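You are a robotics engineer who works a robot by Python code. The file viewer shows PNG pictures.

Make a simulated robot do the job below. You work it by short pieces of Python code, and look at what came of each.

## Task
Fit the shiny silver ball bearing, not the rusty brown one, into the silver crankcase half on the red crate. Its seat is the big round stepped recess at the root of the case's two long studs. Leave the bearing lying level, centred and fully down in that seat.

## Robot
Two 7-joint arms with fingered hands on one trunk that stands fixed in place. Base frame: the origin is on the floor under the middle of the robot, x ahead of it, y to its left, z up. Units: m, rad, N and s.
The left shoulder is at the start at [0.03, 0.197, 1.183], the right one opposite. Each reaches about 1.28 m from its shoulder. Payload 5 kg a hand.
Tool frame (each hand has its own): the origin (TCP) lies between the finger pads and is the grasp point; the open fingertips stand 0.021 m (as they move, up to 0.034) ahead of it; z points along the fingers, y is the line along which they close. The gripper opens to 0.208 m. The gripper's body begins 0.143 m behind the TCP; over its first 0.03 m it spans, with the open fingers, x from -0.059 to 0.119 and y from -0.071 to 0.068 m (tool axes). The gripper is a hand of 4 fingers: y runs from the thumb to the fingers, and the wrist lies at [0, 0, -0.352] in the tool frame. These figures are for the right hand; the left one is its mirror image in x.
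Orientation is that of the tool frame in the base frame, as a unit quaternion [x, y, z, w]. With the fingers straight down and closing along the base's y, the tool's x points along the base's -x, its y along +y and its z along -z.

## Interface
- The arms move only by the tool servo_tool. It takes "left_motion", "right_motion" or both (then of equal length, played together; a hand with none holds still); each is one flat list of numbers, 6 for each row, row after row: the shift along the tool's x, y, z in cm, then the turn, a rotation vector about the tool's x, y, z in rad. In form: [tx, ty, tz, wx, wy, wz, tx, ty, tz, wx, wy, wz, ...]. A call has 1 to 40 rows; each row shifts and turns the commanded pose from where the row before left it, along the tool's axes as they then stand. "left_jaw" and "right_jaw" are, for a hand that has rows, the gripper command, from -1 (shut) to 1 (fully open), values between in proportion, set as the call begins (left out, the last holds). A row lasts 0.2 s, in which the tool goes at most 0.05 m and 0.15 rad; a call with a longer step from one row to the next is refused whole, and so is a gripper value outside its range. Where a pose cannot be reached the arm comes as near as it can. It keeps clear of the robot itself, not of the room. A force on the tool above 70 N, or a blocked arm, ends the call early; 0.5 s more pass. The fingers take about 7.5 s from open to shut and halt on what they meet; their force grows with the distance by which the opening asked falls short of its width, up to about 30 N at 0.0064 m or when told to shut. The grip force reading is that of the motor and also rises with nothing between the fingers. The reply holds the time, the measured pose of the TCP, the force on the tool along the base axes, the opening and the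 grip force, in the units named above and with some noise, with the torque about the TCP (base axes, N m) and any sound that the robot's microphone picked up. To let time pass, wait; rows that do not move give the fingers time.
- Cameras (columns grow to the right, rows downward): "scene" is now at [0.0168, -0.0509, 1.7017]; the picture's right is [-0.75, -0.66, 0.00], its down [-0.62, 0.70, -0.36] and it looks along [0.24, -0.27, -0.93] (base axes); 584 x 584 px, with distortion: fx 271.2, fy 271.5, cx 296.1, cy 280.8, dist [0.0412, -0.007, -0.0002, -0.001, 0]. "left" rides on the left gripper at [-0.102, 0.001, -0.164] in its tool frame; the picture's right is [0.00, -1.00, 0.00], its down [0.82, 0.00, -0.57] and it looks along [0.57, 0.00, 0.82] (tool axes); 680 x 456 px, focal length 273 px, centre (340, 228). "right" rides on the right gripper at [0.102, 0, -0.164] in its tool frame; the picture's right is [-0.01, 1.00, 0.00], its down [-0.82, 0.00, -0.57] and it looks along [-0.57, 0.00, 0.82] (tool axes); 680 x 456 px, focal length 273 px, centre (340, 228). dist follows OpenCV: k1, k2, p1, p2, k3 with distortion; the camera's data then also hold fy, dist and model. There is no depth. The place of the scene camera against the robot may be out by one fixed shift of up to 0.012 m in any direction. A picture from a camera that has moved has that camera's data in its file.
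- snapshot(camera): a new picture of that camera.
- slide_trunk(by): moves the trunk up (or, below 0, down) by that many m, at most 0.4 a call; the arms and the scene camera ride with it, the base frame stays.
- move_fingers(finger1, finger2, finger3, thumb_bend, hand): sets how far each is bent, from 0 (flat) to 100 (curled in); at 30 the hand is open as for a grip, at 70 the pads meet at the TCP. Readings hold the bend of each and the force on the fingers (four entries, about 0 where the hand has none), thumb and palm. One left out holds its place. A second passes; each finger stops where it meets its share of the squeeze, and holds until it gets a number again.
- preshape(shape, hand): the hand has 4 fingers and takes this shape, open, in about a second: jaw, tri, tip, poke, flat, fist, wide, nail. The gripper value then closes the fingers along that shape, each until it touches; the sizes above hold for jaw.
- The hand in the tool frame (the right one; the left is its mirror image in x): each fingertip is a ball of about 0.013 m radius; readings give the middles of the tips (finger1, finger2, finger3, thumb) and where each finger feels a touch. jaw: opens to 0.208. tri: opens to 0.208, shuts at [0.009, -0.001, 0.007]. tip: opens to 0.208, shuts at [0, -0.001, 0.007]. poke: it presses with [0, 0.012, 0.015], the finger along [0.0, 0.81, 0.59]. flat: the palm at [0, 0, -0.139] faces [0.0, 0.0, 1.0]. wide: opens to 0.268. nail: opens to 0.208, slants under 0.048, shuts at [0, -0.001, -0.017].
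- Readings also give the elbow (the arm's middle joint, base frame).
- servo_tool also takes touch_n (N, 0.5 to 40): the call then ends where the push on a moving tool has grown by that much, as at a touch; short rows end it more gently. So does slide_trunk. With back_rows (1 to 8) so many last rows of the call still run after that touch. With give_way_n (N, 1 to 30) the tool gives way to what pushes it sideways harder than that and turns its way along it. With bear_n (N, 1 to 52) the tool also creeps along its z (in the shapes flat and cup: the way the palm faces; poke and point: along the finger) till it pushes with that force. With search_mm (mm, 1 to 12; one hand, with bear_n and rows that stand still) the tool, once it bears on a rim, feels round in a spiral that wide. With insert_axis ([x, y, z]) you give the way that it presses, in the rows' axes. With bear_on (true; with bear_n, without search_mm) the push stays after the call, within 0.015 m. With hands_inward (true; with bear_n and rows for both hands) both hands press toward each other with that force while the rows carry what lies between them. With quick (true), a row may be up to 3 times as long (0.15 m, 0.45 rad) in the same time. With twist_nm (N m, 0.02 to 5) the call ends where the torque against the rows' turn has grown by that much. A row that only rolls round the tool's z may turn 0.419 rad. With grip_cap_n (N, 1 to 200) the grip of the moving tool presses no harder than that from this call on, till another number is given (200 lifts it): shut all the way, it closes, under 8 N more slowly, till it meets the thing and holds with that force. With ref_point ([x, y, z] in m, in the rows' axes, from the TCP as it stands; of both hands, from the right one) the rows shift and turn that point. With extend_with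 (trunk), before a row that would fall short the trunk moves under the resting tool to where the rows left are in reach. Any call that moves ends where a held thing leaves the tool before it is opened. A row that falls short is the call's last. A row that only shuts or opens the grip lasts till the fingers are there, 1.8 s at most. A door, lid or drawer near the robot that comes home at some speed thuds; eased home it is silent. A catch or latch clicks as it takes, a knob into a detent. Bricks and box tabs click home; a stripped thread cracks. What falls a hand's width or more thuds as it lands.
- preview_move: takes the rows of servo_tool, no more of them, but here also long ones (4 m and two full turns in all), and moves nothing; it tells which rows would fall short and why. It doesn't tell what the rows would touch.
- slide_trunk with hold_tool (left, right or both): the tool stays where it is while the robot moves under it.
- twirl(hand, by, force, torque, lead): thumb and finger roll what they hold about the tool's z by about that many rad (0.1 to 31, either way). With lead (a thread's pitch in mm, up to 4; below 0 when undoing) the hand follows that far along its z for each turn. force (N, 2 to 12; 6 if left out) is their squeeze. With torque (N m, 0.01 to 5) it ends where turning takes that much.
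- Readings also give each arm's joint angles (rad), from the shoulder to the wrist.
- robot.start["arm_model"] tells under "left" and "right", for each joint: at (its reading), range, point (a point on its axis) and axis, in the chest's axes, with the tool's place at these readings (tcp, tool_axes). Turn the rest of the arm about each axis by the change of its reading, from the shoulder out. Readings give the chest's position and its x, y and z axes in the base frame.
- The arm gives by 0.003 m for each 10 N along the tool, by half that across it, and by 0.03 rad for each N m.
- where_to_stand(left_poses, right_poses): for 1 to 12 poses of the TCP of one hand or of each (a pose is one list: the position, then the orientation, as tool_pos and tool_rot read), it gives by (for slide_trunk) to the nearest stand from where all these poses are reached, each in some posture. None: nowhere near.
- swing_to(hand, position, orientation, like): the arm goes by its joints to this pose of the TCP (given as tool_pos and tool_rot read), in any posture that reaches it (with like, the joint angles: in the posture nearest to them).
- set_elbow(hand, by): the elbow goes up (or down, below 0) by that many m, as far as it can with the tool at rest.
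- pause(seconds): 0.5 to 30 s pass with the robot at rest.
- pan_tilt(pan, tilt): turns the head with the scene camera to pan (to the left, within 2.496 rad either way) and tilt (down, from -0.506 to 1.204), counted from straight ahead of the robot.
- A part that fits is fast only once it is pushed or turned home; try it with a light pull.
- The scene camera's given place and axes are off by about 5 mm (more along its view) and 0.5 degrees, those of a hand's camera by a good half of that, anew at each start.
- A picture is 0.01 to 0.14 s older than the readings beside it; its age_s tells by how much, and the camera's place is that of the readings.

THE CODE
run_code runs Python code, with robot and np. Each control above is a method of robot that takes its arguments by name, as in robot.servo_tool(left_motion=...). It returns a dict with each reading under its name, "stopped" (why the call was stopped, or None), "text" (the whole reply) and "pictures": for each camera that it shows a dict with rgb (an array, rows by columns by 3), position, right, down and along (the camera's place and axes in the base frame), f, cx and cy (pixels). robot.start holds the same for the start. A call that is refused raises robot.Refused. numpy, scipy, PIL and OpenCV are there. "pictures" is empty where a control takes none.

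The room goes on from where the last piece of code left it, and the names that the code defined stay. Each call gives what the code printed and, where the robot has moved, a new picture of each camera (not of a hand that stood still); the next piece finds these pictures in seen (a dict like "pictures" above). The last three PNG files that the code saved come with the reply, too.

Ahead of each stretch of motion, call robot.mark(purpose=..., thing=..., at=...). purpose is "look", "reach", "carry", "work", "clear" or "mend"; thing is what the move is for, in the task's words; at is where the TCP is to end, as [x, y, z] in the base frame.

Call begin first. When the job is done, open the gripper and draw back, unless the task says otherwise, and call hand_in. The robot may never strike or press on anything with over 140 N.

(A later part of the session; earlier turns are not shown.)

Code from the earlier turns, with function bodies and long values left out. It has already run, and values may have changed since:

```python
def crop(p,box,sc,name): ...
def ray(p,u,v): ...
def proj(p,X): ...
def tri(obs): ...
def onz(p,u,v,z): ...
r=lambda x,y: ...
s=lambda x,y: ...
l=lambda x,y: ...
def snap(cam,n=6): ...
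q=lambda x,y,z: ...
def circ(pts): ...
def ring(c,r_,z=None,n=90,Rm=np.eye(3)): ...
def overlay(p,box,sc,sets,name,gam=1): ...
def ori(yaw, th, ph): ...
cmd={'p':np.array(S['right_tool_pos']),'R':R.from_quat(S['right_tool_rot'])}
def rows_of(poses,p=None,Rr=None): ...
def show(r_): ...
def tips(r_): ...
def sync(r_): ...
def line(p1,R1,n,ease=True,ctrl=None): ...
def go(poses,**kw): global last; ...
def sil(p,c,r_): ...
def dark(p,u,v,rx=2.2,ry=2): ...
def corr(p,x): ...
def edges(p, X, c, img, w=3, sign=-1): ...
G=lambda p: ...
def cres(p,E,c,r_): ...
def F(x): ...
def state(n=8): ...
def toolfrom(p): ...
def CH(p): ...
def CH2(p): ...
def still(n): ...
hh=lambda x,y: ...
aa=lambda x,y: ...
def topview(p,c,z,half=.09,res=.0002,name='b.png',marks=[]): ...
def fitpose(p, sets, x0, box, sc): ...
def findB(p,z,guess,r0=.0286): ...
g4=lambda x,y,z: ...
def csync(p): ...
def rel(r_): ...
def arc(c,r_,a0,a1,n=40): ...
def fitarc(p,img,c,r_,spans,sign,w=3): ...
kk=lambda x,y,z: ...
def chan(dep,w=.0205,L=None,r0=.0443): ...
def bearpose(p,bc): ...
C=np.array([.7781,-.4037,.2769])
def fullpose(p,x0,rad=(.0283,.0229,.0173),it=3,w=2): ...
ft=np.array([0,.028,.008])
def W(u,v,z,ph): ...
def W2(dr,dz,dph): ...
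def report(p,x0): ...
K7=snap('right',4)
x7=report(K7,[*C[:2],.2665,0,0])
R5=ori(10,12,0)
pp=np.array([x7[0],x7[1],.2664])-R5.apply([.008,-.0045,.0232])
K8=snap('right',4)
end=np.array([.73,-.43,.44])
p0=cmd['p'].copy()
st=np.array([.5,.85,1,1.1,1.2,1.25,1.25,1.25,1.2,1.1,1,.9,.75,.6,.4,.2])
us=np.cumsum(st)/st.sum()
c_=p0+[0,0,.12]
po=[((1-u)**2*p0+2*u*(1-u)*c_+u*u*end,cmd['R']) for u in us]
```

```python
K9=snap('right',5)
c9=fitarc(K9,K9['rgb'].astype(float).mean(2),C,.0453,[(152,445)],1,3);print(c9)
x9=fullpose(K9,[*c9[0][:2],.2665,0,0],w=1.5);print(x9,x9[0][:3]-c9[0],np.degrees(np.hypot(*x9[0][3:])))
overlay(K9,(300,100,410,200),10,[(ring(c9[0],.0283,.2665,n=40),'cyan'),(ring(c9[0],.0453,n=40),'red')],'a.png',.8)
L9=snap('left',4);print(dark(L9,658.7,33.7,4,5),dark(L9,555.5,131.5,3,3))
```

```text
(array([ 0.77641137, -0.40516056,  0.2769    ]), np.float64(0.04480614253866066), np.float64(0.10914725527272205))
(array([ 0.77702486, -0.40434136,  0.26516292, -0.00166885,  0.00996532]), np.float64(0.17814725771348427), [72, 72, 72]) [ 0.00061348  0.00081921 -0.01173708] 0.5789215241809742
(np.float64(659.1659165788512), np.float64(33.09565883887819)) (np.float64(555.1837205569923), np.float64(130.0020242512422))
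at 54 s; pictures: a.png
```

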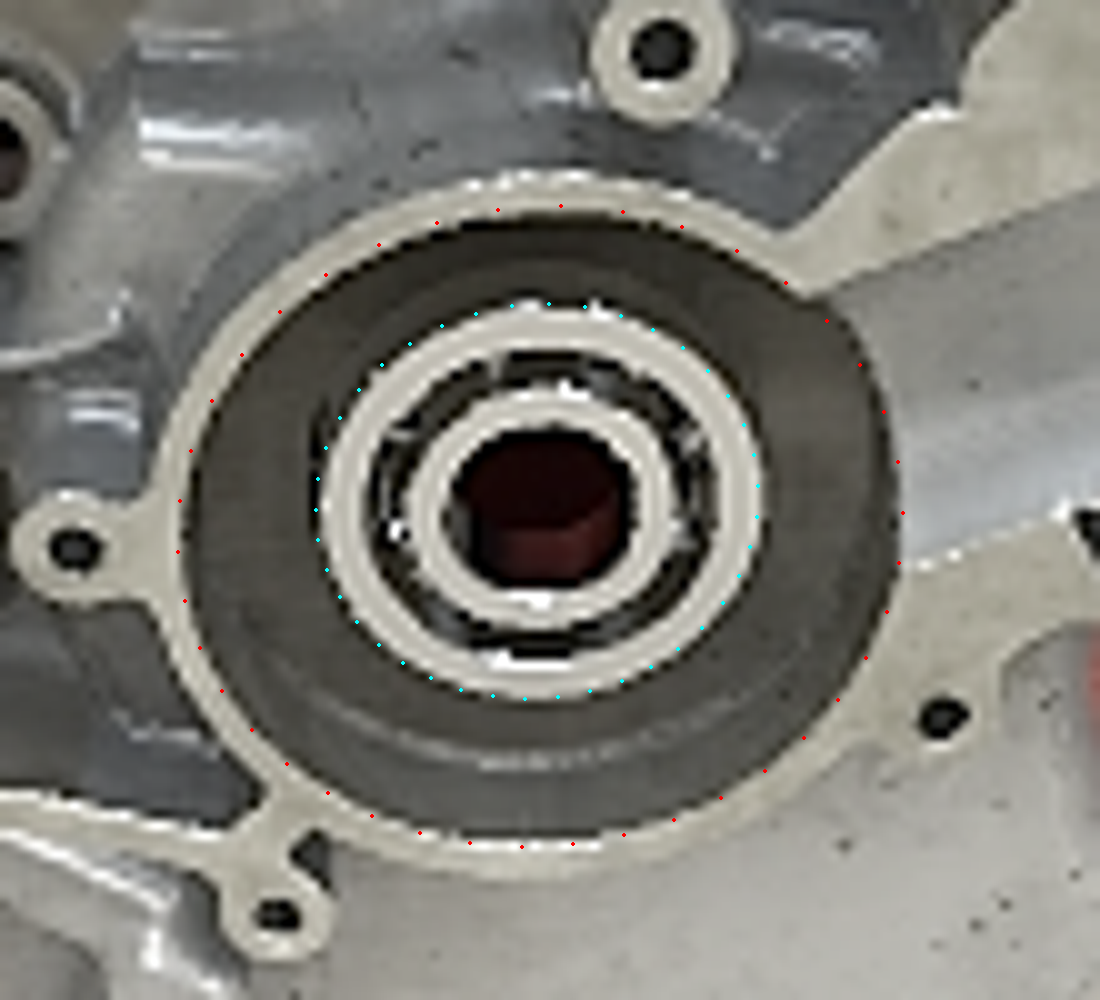

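Request:
hand_in()

```text
Handed in.
```

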